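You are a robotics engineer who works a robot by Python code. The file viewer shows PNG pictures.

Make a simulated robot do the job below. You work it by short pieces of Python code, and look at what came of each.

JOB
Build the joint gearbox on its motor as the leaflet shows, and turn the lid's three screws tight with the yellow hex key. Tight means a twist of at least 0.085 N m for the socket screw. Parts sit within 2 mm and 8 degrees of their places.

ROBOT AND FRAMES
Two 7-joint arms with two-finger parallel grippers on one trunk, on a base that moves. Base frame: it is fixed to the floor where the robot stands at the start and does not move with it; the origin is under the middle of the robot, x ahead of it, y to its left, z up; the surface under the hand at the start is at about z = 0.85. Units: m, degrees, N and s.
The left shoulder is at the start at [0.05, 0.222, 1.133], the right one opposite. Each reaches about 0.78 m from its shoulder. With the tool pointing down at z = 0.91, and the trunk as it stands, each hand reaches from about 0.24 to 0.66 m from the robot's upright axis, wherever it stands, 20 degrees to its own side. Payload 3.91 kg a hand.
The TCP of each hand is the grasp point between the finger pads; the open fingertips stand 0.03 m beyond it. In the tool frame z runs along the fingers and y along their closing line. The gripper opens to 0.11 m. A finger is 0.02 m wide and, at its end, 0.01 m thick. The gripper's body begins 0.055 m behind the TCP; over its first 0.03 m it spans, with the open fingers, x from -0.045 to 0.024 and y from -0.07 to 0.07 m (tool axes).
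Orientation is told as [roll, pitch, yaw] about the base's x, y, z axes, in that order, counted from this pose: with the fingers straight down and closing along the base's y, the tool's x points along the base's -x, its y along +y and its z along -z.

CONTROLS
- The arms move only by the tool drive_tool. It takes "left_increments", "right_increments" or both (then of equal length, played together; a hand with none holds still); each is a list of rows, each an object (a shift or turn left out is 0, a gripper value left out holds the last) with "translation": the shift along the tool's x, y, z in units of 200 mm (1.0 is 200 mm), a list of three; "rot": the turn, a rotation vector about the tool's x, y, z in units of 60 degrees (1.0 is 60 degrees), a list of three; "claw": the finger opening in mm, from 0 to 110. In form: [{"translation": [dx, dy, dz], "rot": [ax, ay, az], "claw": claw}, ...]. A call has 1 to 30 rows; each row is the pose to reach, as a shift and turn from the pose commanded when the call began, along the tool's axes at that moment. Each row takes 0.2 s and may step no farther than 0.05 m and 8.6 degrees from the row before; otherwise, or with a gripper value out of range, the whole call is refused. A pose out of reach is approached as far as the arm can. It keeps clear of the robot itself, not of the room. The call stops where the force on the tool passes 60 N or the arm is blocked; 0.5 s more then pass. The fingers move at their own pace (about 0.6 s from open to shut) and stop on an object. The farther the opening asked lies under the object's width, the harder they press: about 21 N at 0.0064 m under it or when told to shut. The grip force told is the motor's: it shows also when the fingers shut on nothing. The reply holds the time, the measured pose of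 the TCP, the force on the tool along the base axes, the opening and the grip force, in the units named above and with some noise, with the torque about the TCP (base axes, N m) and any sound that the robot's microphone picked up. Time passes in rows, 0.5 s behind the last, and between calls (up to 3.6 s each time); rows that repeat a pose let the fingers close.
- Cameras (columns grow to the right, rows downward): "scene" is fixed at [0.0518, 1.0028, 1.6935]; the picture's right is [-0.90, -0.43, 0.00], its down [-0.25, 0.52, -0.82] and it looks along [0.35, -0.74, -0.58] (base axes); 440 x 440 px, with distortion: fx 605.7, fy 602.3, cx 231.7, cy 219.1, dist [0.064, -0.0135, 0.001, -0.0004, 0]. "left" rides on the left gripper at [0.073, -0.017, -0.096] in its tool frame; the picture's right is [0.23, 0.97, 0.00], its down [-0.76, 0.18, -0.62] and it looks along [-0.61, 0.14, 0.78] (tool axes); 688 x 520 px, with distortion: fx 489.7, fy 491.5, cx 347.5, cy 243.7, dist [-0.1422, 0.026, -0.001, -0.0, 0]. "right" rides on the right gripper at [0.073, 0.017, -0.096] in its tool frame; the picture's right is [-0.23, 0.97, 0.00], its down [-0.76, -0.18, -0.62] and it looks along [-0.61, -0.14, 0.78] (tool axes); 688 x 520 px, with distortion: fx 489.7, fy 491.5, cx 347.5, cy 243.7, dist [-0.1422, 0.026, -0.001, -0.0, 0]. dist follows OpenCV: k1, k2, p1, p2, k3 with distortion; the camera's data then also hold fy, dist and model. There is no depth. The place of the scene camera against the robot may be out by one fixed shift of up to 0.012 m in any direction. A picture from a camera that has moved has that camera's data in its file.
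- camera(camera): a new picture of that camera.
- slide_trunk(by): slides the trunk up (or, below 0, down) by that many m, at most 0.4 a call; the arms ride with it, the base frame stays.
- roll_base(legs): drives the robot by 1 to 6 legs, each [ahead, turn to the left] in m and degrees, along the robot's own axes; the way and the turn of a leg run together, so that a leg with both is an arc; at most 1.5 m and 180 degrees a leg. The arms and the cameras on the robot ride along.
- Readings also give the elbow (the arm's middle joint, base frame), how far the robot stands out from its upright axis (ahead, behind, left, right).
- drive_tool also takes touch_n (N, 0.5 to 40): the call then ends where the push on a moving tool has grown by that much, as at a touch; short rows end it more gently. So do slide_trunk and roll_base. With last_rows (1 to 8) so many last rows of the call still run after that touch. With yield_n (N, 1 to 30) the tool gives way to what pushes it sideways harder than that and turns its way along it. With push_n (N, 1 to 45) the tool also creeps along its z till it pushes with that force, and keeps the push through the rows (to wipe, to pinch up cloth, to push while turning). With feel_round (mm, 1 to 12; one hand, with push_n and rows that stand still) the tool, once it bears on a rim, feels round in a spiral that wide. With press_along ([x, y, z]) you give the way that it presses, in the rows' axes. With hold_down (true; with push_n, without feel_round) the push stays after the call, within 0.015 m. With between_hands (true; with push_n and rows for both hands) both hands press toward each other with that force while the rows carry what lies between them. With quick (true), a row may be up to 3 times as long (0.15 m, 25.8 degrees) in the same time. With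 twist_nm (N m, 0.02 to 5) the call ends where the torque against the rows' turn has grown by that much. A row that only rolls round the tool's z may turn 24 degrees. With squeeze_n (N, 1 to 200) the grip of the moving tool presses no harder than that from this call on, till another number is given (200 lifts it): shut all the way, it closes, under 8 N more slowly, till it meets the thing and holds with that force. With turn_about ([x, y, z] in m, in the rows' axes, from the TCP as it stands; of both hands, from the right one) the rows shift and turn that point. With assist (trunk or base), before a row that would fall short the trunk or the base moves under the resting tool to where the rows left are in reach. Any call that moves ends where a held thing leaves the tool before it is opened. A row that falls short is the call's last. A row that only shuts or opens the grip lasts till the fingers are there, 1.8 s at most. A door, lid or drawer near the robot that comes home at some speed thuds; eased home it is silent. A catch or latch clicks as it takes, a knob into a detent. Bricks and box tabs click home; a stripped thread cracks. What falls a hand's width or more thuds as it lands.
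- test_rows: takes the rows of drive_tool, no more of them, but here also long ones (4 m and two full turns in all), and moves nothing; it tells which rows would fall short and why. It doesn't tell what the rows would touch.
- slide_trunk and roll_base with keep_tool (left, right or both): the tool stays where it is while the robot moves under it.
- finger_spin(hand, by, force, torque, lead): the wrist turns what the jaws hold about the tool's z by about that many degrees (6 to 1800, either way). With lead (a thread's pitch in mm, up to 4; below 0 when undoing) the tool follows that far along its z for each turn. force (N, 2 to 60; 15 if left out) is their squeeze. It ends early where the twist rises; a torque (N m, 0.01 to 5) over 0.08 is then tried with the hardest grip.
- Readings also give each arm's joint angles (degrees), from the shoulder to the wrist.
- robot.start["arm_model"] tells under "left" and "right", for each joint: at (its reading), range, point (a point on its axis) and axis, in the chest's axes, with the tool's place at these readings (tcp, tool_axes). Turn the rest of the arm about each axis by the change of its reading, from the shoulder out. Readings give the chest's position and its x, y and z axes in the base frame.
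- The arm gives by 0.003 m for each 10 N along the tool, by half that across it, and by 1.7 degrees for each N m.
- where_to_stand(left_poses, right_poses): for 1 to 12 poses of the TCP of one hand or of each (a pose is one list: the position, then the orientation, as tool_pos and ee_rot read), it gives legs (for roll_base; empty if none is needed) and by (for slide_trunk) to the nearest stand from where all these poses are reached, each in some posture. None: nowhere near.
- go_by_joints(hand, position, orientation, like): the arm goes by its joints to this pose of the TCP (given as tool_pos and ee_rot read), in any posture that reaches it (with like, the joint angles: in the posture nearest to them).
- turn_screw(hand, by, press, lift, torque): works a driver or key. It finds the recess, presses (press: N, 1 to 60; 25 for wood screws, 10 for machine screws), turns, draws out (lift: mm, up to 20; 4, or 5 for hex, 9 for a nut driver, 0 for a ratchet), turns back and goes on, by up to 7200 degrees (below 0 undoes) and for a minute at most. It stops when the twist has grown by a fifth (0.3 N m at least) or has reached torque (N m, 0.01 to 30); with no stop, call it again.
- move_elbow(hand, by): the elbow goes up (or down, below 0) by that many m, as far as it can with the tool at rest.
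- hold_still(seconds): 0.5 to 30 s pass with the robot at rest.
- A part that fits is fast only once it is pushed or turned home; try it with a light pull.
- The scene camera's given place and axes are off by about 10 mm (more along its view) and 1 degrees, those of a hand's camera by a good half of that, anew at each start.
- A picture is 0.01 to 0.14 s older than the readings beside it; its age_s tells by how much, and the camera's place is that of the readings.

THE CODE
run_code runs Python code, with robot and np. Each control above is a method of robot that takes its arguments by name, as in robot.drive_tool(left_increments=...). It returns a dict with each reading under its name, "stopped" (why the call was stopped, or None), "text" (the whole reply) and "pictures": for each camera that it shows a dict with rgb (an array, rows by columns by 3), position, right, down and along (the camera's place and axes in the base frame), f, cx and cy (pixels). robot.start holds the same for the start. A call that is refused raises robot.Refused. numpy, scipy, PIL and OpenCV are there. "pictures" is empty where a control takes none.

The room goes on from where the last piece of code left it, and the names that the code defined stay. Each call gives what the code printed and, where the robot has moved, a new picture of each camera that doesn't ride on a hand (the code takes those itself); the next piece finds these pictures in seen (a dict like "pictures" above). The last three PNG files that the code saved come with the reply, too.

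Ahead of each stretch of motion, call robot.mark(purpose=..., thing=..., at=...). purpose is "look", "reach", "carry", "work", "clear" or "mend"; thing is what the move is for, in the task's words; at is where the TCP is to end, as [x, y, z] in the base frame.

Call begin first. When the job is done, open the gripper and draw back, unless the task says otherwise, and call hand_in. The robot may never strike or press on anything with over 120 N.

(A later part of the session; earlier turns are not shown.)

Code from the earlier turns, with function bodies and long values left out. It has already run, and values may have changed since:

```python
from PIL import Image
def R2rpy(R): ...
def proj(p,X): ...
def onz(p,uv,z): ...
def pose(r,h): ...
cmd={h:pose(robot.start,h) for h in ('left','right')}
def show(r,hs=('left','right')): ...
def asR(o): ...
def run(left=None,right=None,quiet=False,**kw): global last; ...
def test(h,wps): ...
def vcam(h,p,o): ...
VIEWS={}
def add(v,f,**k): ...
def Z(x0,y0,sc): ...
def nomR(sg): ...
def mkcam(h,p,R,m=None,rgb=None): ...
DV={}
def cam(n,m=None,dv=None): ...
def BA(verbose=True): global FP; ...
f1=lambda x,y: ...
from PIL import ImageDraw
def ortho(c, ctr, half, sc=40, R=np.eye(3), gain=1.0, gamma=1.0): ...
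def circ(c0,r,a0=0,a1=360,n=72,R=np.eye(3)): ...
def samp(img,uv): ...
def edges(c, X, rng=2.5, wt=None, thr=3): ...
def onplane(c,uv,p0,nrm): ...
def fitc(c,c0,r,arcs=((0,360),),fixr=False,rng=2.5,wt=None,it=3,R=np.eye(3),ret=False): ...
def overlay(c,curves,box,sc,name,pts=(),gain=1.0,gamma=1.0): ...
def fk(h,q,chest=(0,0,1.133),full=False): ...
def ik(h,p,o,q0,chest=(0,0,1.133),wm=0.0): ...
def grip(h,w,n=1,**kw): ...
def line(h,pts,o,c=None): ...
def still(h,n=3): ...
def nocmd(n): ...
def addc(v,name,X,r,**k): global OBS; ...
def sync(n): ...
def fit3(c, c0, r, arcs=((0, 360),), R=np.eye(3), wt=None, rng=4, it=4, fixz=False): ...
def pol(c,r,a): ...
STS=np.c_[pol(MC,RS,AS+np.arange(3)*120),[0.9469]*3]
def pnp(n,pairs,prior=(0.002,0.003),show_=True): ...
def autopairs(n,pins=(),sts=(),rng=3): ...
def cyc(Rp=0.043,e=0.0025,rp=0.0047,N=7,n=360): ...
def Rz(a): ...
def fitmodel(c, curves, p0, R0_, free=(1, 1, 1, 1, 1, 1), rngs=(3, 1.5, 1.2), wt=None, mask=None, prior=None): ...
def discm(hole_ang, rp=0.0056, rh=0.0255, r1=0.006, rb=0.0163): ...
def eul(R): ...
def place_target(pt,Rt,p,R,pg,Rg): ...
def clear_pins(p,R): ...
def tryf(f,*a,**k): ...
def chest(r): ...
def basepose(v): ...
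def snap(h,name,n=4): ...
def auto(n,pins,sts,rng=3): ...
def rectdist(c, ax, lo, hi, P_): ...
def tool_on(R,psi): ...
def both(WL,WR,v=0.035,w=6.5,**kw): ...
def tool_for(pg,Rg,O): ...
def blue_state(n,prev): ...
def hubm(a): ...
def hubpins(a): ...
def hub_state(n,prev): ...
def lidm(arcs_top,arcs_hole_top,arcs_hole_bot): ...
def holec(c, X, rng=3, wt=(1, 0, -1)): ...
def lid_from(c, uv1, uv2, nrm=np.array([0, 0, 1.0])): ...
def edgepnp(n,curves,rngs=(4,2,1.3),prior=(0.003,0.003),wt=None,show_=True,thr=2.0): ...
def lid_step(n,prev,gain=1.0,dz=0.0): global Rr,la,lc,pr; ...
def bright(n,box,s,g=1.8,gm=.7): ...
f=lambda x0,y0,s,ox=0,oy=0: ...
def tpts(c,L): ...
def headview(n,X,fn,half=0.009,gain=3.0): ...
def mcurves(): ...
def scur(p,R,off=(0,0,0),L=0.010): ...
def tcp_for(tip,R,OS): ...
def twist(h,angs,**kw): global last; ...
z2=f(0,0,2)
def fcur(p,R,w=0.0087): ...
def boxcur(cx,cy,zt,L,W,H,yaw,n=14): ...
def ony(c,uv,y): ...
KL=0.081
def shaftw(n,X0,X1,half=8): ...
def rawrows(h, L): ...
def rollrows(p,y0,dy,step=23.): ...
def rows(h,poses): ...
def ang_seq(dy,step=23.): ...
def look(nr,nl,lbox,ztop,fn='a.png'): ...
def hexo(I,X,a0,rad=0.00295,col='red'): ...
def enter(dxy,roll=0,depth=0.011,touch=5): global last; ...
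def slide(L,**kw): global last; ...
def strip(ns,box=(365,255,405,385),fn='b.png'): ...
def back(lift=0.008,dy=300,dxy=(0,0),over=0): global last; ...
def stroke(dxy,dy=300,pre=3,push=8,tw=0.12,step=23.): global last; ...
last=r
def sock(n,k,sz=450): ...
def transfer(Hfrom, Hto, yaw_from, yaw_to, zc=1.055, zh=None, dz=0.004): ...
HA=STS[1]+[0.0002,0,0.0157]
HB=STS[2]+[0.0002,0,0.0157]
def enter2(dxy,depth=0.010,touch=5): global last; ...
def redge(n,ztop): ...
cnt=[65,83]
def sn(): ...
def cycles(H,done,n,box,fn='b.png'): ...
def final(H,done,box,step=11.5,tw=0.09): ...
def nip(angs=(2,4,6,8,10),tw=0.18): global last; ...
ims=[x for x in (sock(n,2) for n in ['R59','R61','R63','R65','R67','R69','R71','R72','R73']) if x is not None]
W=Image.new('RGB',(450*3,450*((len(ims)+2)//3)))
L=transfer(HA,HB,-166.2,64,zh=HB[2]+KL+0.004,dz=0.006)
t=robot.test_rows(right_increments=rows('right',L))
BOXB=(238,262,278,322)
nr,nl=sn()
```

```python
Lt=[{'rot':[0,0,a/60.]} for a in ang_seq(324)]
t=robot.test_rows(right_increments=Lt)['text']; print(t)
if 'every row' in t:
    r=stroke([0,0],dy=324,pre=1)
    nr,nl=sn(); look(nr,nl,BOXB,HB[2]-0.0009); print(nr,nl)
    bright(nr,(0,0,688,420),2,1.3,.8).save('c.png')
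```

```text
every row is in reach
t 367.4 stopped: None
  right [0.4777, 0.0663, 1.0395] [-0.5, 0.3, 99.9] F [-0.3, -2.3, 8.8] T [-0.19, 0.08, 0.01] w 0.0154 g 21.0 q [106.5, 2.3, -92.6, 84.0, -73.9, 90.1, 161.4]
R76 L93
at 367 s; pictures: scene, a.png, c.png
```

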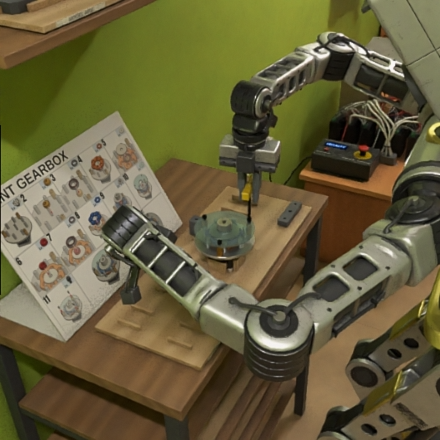

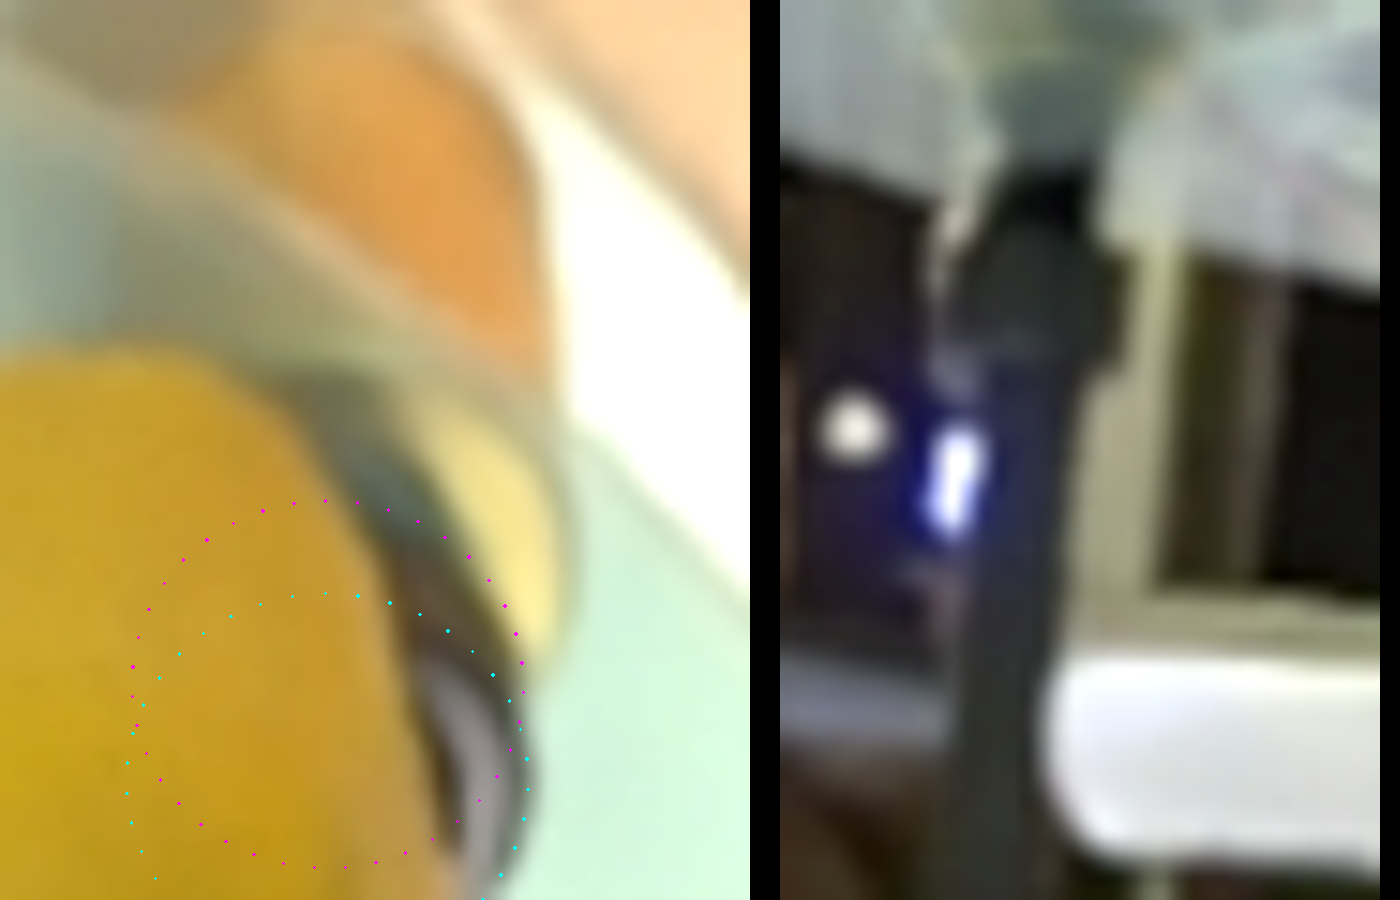

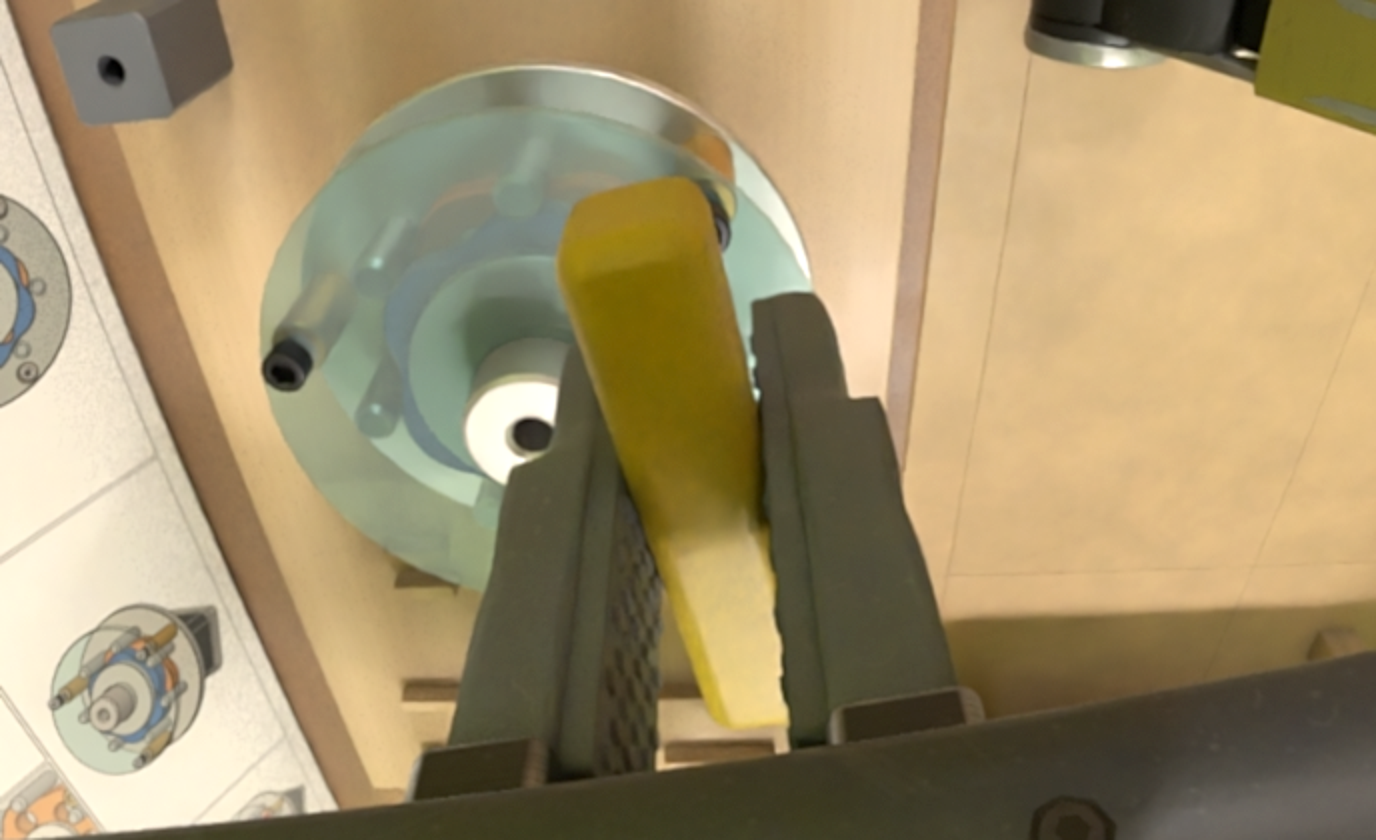

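```python
doneB=cycles(HB,1,4,BOXB); print(doneB)
```

```text
t 371.3 stopped: None
  right [0.479, 0.0672, 1.0457] [0.2, 0.0, 39.9] F [1.3, 0.3, -0.4] T [0.02, -0.02, -0.01] w 0.0154 g 20.7 q [96.9, 1.9, -80.7, 83.4, -84.0, 100.1, -137.2]
   hover R77 L94 side error -0.10 mm, gap 3.5 mm
t 375.4 stopped: None
  right [0.4777, 0.0656, 1.0391] [-0.2, -0.3, 99.9] F [0.2, -0.5, 5.9] T [-0.01, 0.02, 0.01] w 0.0154 g 21.2 q [107.2, 2.8, -94.2, 84.5, -72.7, 88.1, 161.1]
   stroke 2 R78 L95 depth 2.7 mm
t 379.1 stopped: None
  right [0.4785, 0.0671, 1.046] [0.2, -0.1, 39.7] F [-0.9, -0.1, 0.4] T [-0.01, -0.01, 0.01] w 0.0154 g 20.6 q [96.0, 1.7, -79.5, 83.5, -85.1, 101.1, -136.9]
   hover R79 L96 side error -0.41 mm, gap 4.8 mm
t 383.3 stopped: None
  right [0.4773, 0.0658, 1.037] [-0.3, 0.1, 99.8] F [-1.4, -0.4, 7.9] T [-0.08, 0.14, 0.03] w 0.0154 g 21.1 q [104.5, 2.6, -91.3, 84.4, -75.8, 90.8, 162.0]
   stroke 3 R80 L97 depth 4.1 mm
t 387.2 stopped: None
  right [0.4777, 0.0662, 1.0443] [0.0, -0.1, 39.5] F [0.2, 0.1, -0.4] T [0.01, 0.03, -0.02] w 0.0154 g 20.8 q [97.9, 1.9, -80.9, 83.5, -83.1, 100.0, -136.6]
   hover R81 L98 side error -0.84 mm, gap 3.6 mm
t 391.4 stopped: None
  right [0.4776, 0.0666, 1.0377] [-0.1, 0.2, 99.6] F [-0.5, -0.2, 7.7] T [-0.03, -0.05, 0.01] w 0.0154 g 20.8 q [109.6, 2.1, -96.3, 83.8, -70.0, 87.1, 160.4]
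   stroke 4 R82 L99 depth 2.7 mm
t 395.3 stopped: None
  right [0.4769, 0.0675, 1.0436] [-0.3, 0.1, 39.6] F [0.1, -0.4, -0.1] T [0.0, 0.01, 0.02] w 0.0154 g 20.7 q [96.7, 1.5, -79.5, 83.5, -84.6, 101.5, -136.4]
   hover R83 L100 side error -0.45 mm, gap 3.6 mm
t 399.4 stopped: None
  right [0.4777, 0.0675, 1.0364] [-0.5, 0.0, 100.0] F [1.1, -0.9, 7.2] T [-0.06, -0.03, -0.02] w 0.0154 g 21.0 q [106.2, 2.6, -92.3, 84.4, -74.2, 90.0, 161.6]
   stroke 5 R84 L101 depth 2.9 mm
5
at 399 s; pictures: scene, a.png, b.png
```

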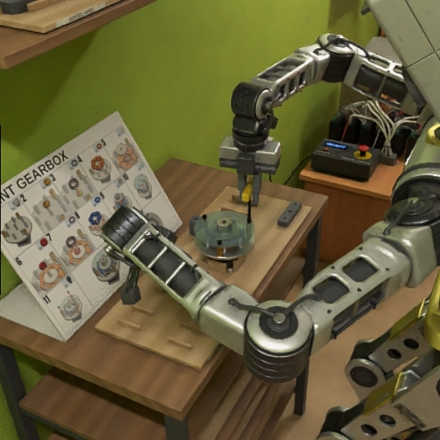

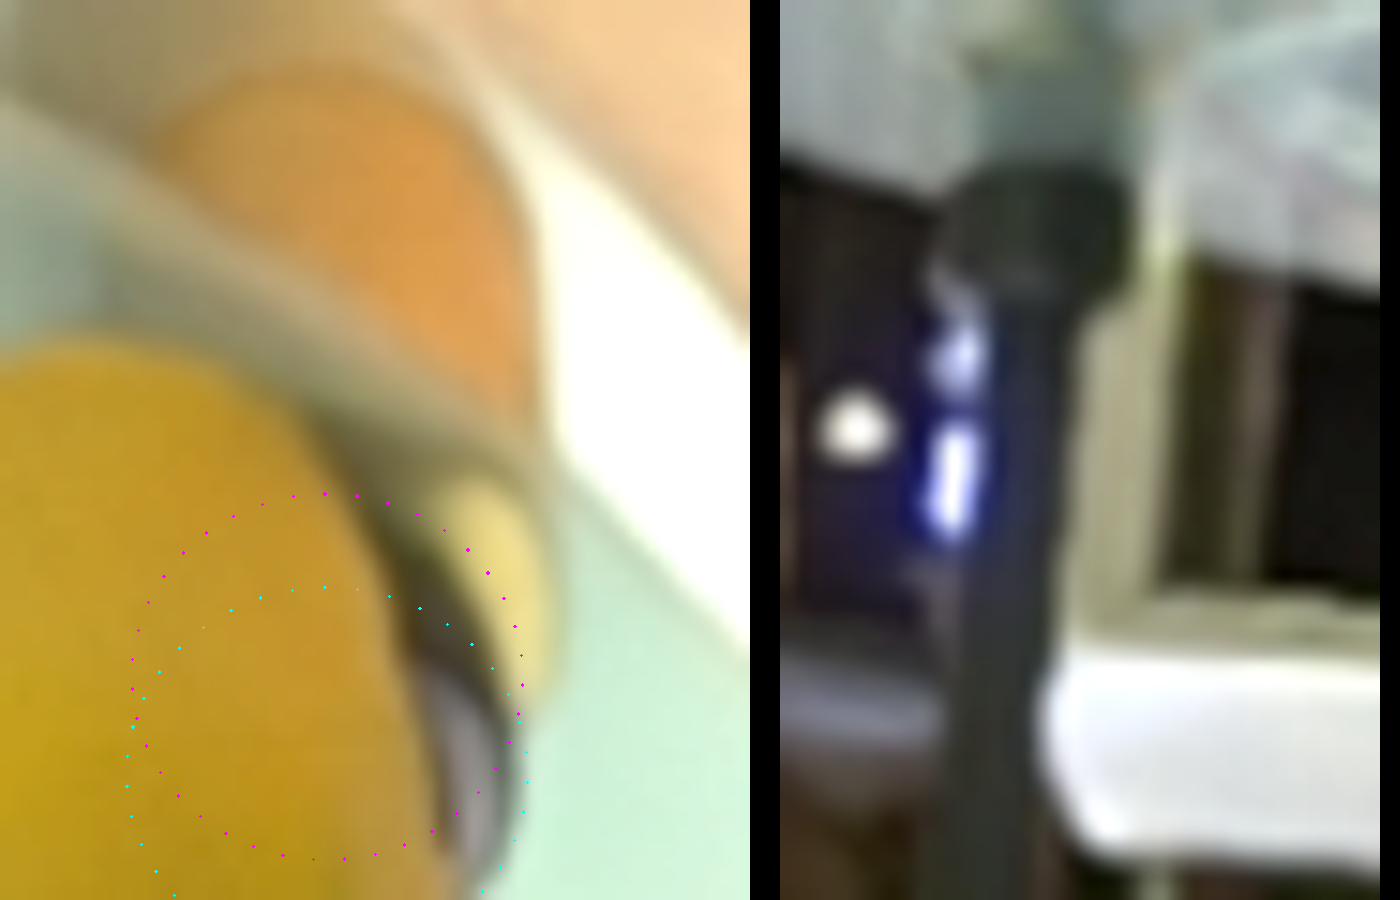

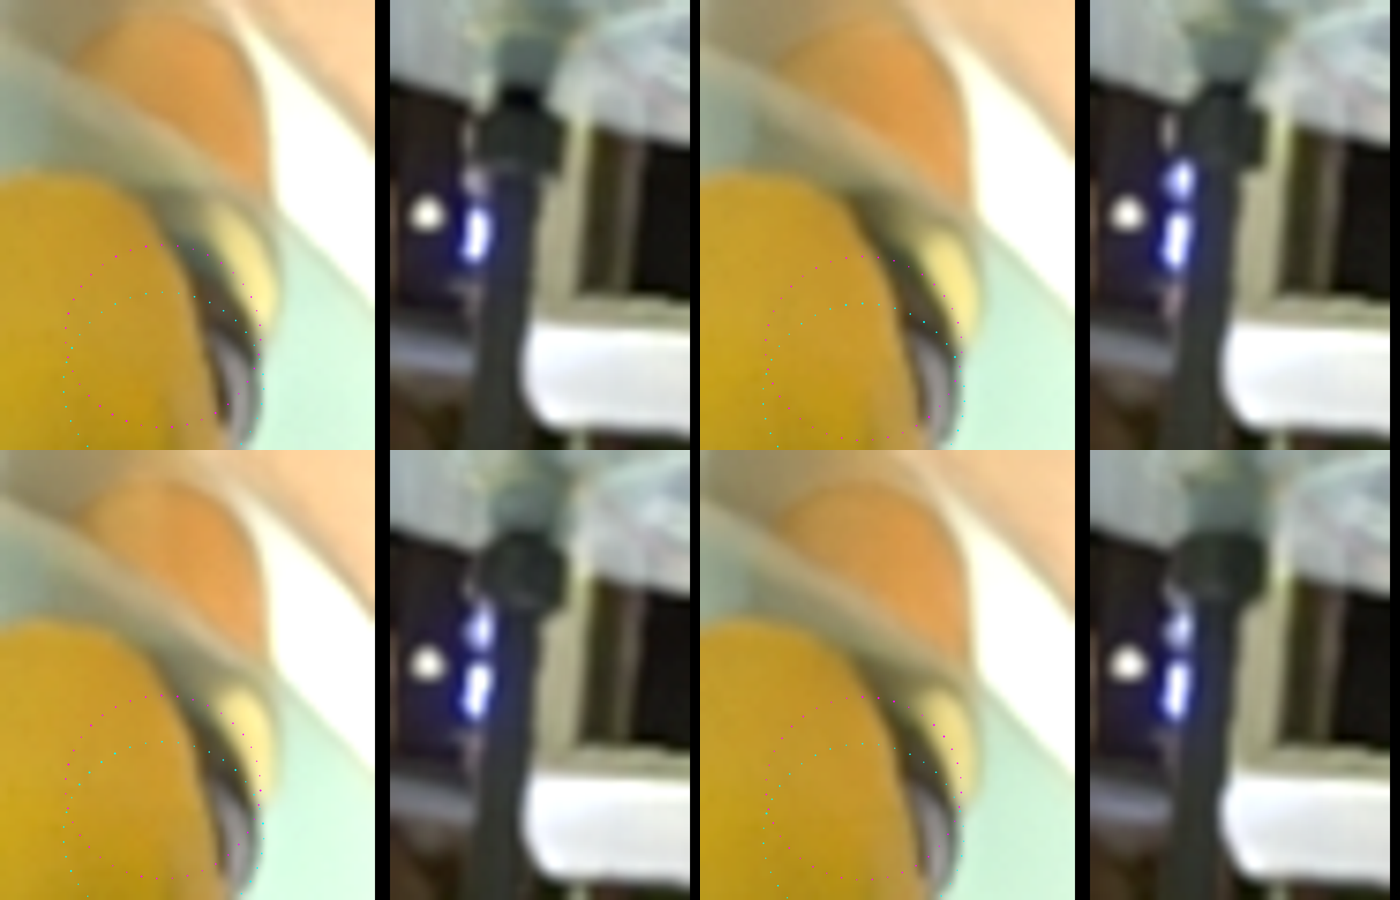

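```python
final(HB,5,BOXB)
if last['stopped'] and 'torque' in last['stopped']:
    r=nip((3,8,13,18,23,27,31,34,37,39),tw=0.22)
```

```text
t 403.1 stopped: None
  right [0.4778, 0.0677, 1.0417] [0.1, -0.1, 39.7] F [0.0, -0.8, -0.3] T [0.02, 0.03, -0.01] w 0.0154 g 20.9 q [97.4, 2.3, -81.6, 84.3, -83.5, 99.1, -136.5]
   hover R85 L102 side error -0.41 mm, gap 3.4 mm
t 407.6 stopped: stopped in row 18 (right hand): the torque grew by the amount asked; the commanded pose is now the measured one
  right [0.4782, 0.0658, 1.0355] [0.3, 0.3, -110.8] F [-0.6, 0.4, -0.4] T [-0.04, 0.08, -0.03] w 0.0154 g 20.8 q [100.8, 2.8, -87.0, 84.8, -79.8, 94.2, 13.6]
R86 L103 turned 150.5
t 411.9 stopped: None
  right [0.4781, 0.0661, 1.0353] [0.0, 0.3, -149.9] F [-1.4, -2.6, 8.1] T [-0.08, 0.03, 0.17] w 0.0154 g 21.3 q [102.3, 2.7, -88.9, 84.6, -78.2, 92.7, 52.1]
[]
at 412 s; pictures: scene, a.png
```

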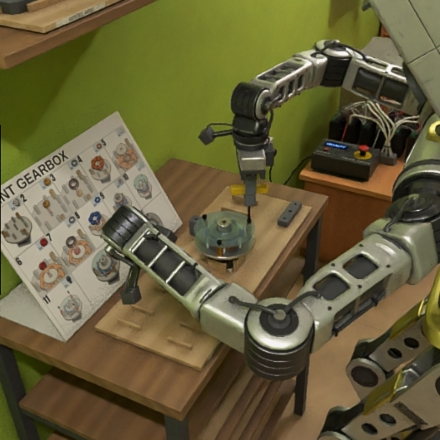

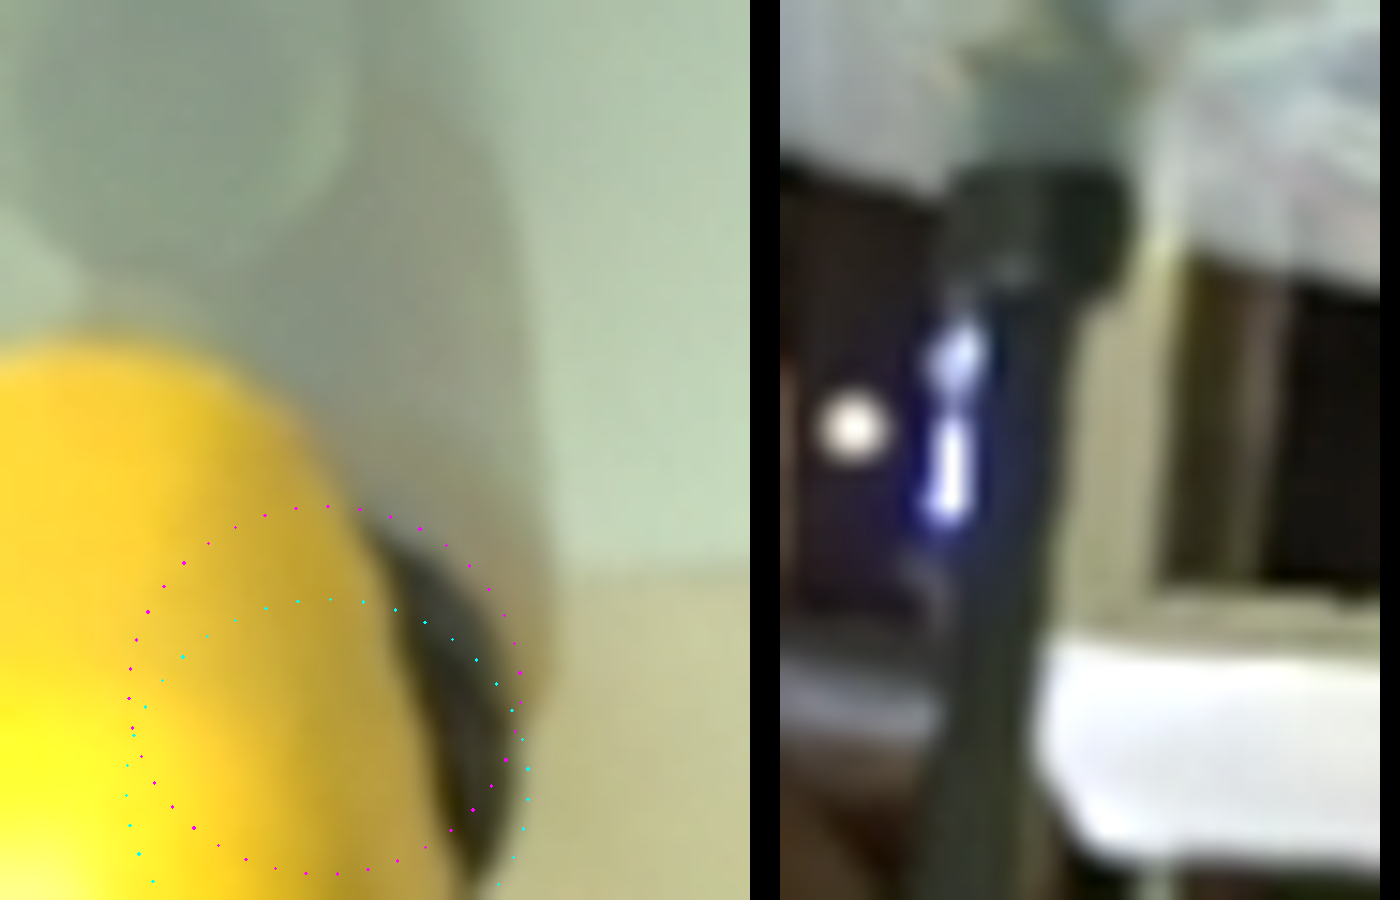

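```python
nr,nl=sn(); print(nr,nl)
def sock2(n,X,a0,sz=450):
    cc=cam(n); u=proj(cc,X)[0]
    if not(10<u[0]<678 and 10<u[1]<400): return None
    I=ortho(cc,X,0.0075,sz/15.,gain=1,gamma=1); a_=np.asarray(I).astype(float); ctr=a_[sz//4:3*sz//4,sz//4:3*sz//4].mean(2); hi=np.percentile(ctr,70)*1.3
    I=Image.fromarray((np.clip(a_/hi,0,1)**.7*255).astype(np.uint8)); ImageDraw.Draw(I).text((5,5),n,fill='red'); return I
for X,a0,fn in ((STS[1]+[-0.0027,-0.001,0.0104],43.8,'a.png'),(STS[0]+[-0.002,-0.001,0.0104],42.3,'b.png')):
    ims=[x for x in (sock2(n,X,a0) for n in ['R74','R76','R77','R78','R79','R81','R83','R84','R85','R86',nr]) if x is not None][:9]
    W=Image.new('RGB',(450*3,450*((len(ims)+2)//3)))
    for i,I in enumerate(ims): W.paste(I,(450*(i%3),450*(i//3)))
    W.save(fn)
bright('R85',(0,0,688,420),2,1.3,.8).save('c.png')
```

```text
R87 L104
at 412 s; pictures: a.png, b.png, c.png
```

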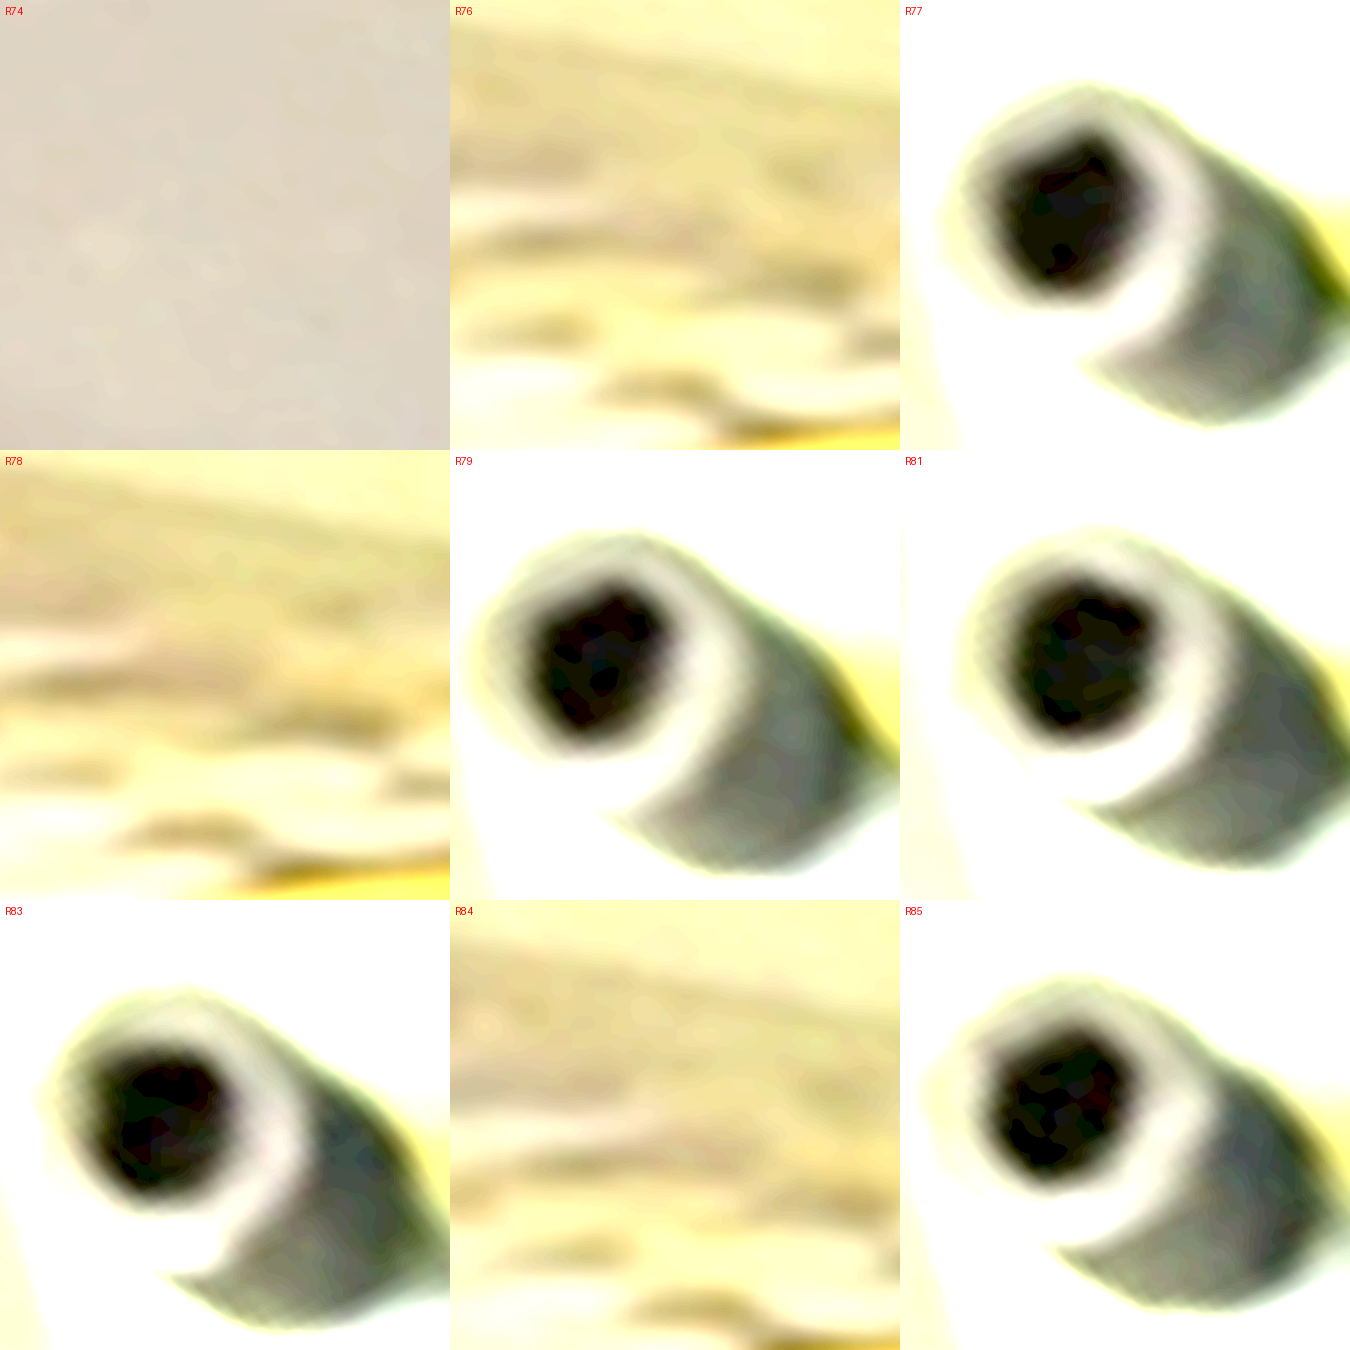

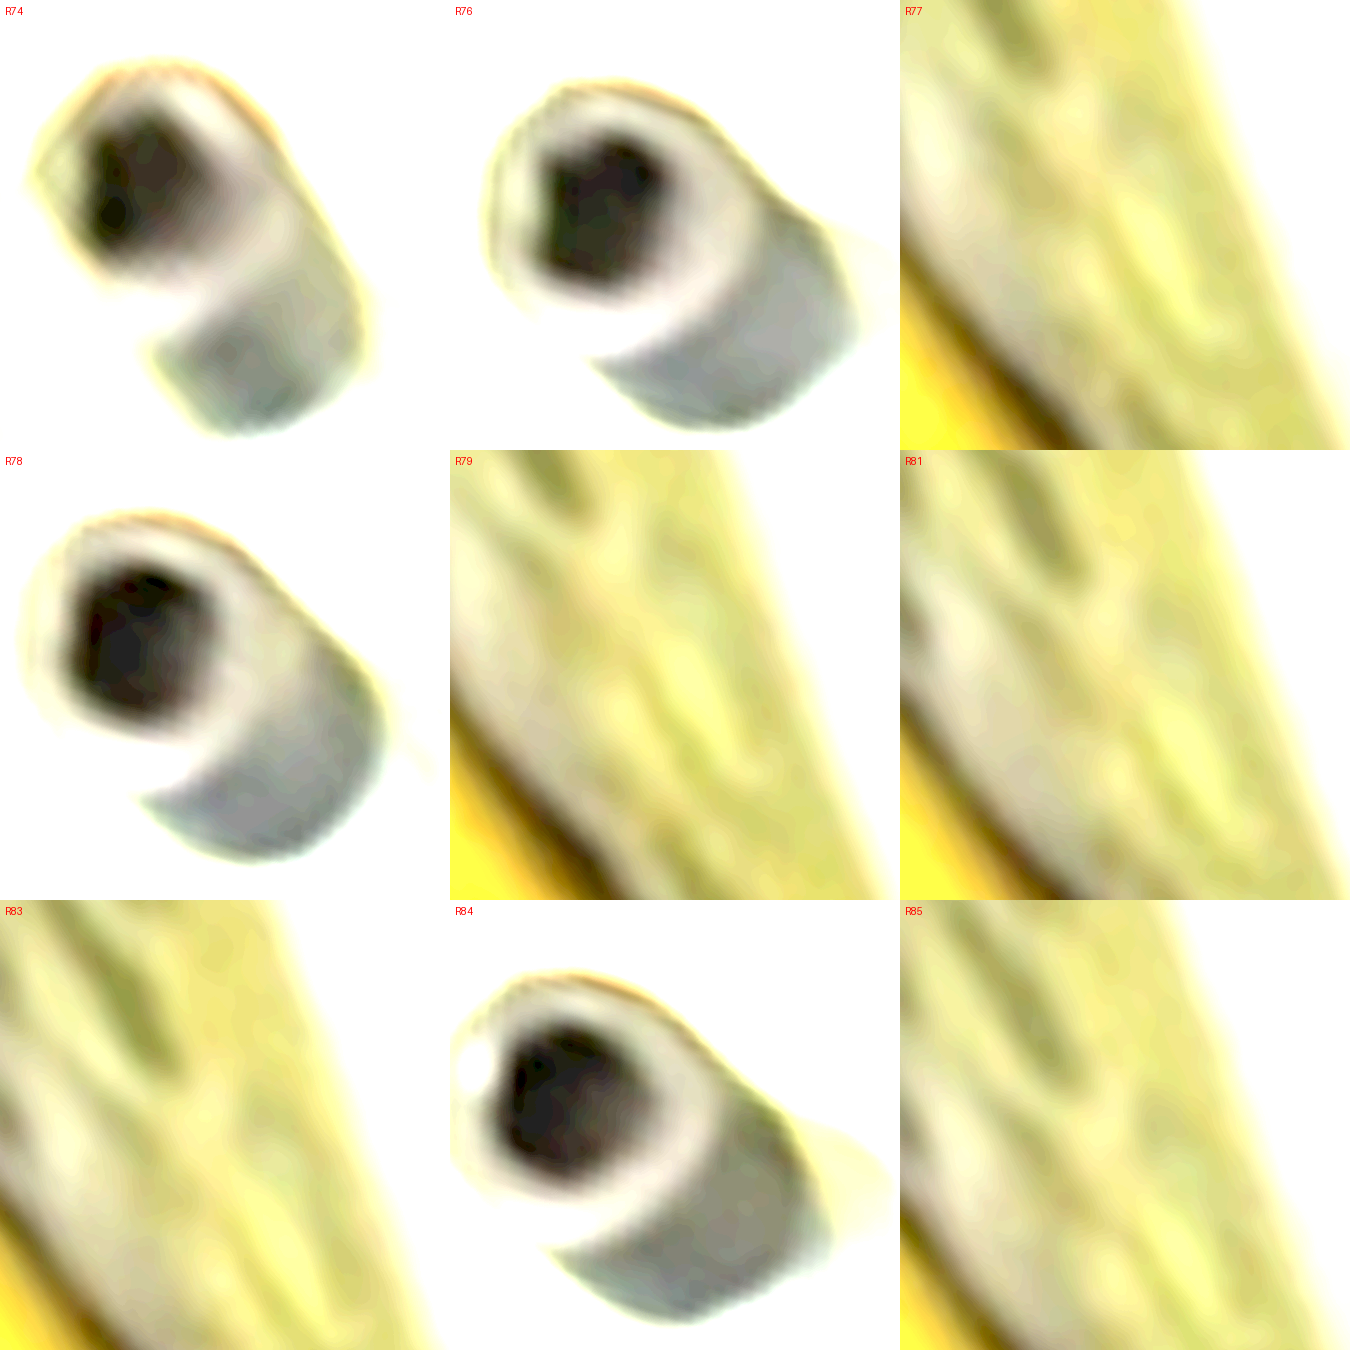

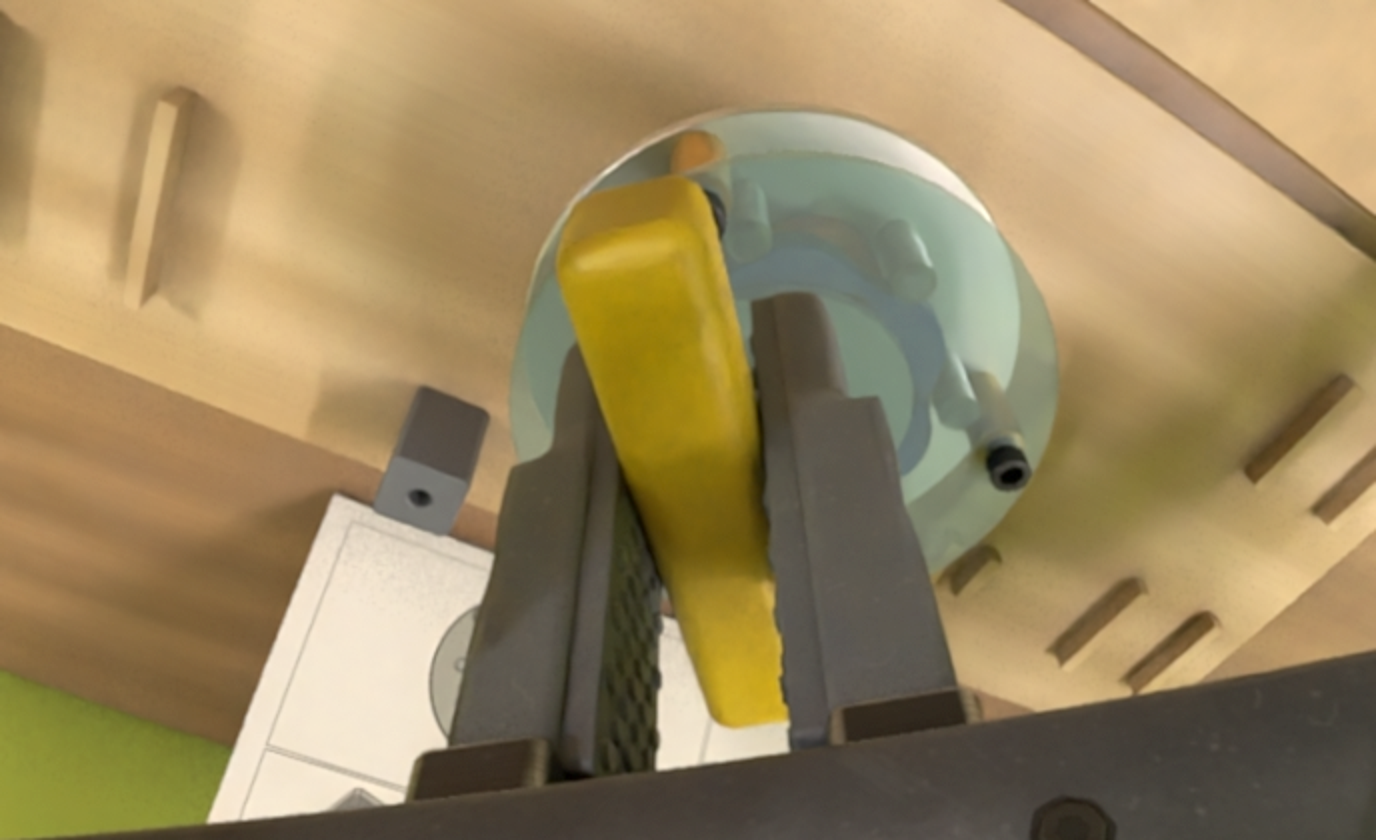

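```python
robot.mark(purpose='clear',thing='yellow hex key',at=list(cmd['right'][0]+[0,0,0.015]))
R_=cmd['right'][1]; t1=R_.T@np.array([-0.0003,-0.0006,0])
r=robot.drive_tool(right_increments=[{'translation':[float(x) for x in (t1*s+[0,0,-d])/0.2],'rot':[0,0,-a/60.]} for s,d,a in ((0.5,0.0015,2.5),(1,0.0035,3.5))]); last=r; cmd['right']=pose(r,'right'); show(r,['right'])
# holder hole after the board's shift
for n,uv in (('R76',z2(112,70)),('R85',z2(420,496)),('R74',z2(271,355))): print(n,onz(cam(n),uv,0.9005))
nr,nl=sn(); DV[nl]=DV['L61']+np.r_[VIEWS['L61']['bp'][0]-VIEWS[nl]['bp'][0],0,0,0]
DV['L77']=DV['L61']+np.r_[VIEWS['L61']['bp'][0]-VIEWS['L77']['bp'][0],0,0,0]
W=Image.new('RGB',(1400,1000))
W.paste(bright('L77',(415,175,465,245),14,1.4,.8),(0,0)); W.paste(bright(nl,(415,175,465,245),14,1.4,.8),(700,0)); W.save('a.png'); print(nr,nl)
W=Image.new('RGB',(1400,700))
W.paste(bright('R76',(25,5,95,75),10,1.4,.8),(0,0)); W.paste(bright('R84',(25,5,95,75),10,1.4,.8),(700,0)); W.save('b.png')
```

```text
t 412.5 stopped: None
  right [0.4783, 0.0656, 1.0354] [-0.4, 0.5, -146.9] F [-0.7, 0.9, -1.0] T [0.11, 0.03, 0.01] w 0.0154 g 21.0 q [102.1, 3.1, -88.6, 85.0, -78.2, 92.6, 49.3]
R76 [0.6202 0.0404 0.9005]
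R85 [0.6205 0.0411 0.9005]
R74 [0.6208 0.0407 0.9005]
R88 L105
at 413 s; pictures: scene, a.png, b.png
```

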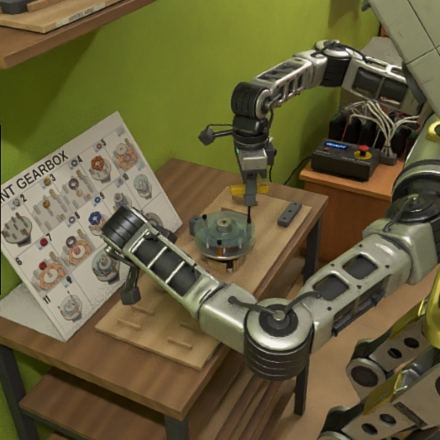

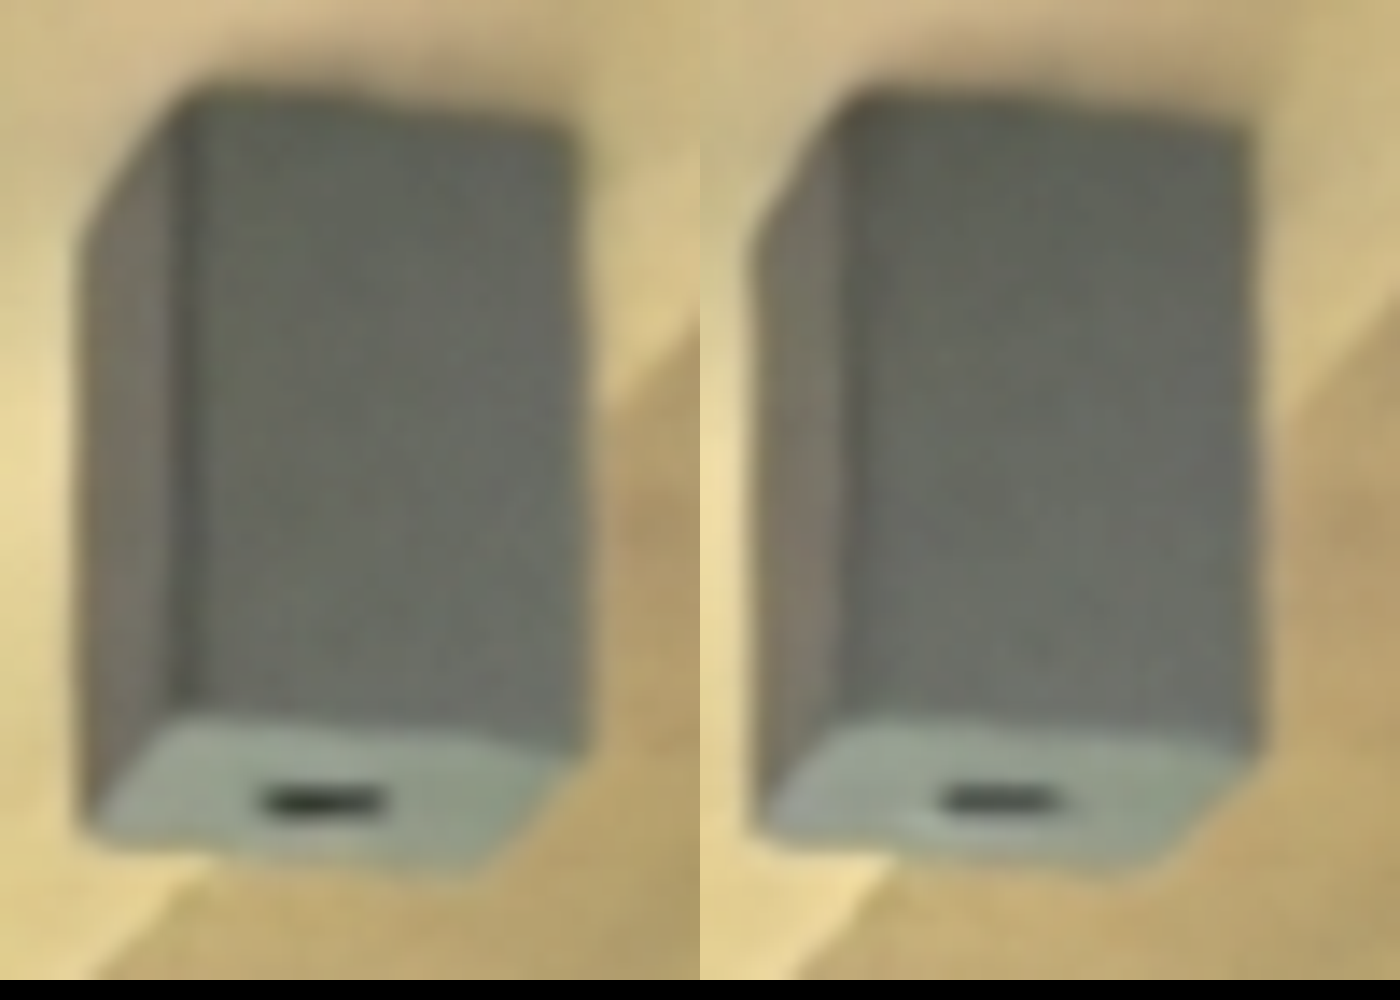

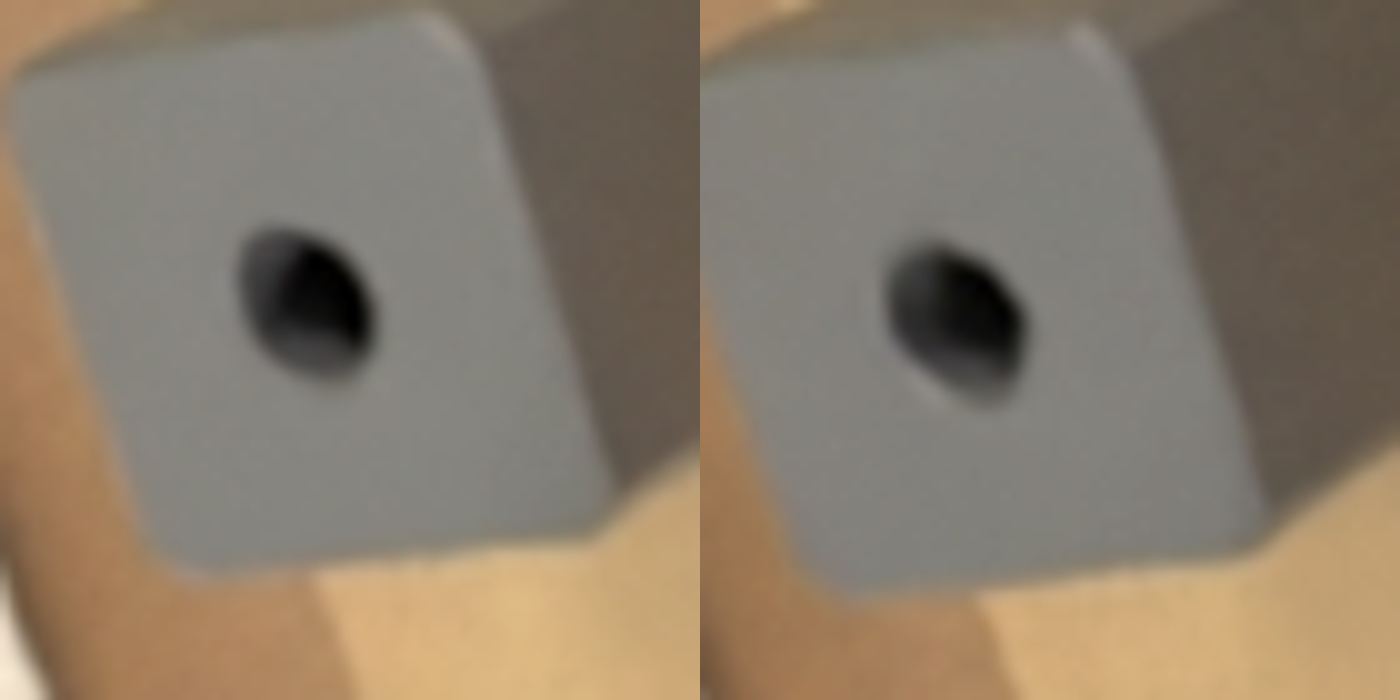

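```python
nr,nl=sn(); print(nr,nl); sync(nr)
p0,R0_=cmd['right']
print(p0,R2rpy(R0_))
a=bright(nr,(200,200,500,500),2.2); b=bright(nl,(200,100,520,420),2.1)
im=Image.new('RGB',(a.width+b.width,max(a.height,b.height))); im.paste(a,(0,0)); im.paste(b,(a.width,0)); im.save('a.png')
```

```text
R89 L106
sync [0.1535 0.6061 0.3811] [0.4785 0.0662 1.0358] [  -0.301     0.4862 -146.8261]
[0.4785 0.0662 1.0358] [  -0.301     0.4862 -146.8261]
at 413 s; pictures: a.png
```

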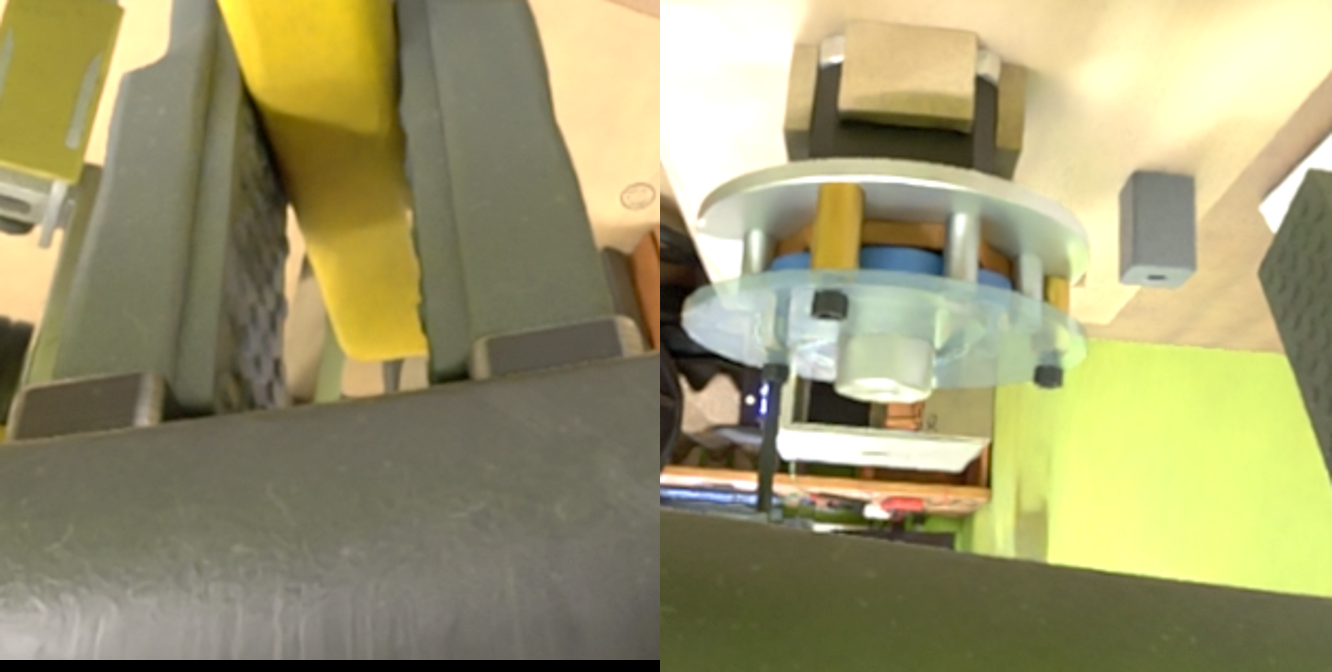

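```python
p0,R0_=cmd['right']
robot.mark(purpose='clear',thing='yellow hex key',at=[float(p0[0]),float(p0[1]),1.056])
L=[(p0+[0,0,d],R0_,None) for d in (0.002,0.006,0.011,0.016,0.020)]
r=run(right=L,touch_n=6)
print(r['stopped'])
nr,nl=sn(); print(nr,nl); print(cam(nr)['tool'][0])
bright(nl,(200,100,520,420),3).save('a.png')
```

```text
t 413.6 stopped: stopped in row 3 (right hand): the force on the tool changed by as much as was asked; the commanded pose now lies on the row's line, as far along as the tool got
  right [0.4776, 0.0668, 1.0358] [-0.2, 0.3, -146.7] F [-0.3, 1.9, -2.2] T [0.09, 0.05, 0.03] w 0.0154 g 21.0 q [102.1, 3.2, -88.5, 85.1, -78.2, 92.6, 49.2]
stopped in row 3 (right hand): the force on the tool changed by as much as was asked; the commanded pose now lies on the row's line, as far along as the tool got
R90 L107
[0.478  0.0666 1.0361]
at 414 s; pictures: scene, a.png
```

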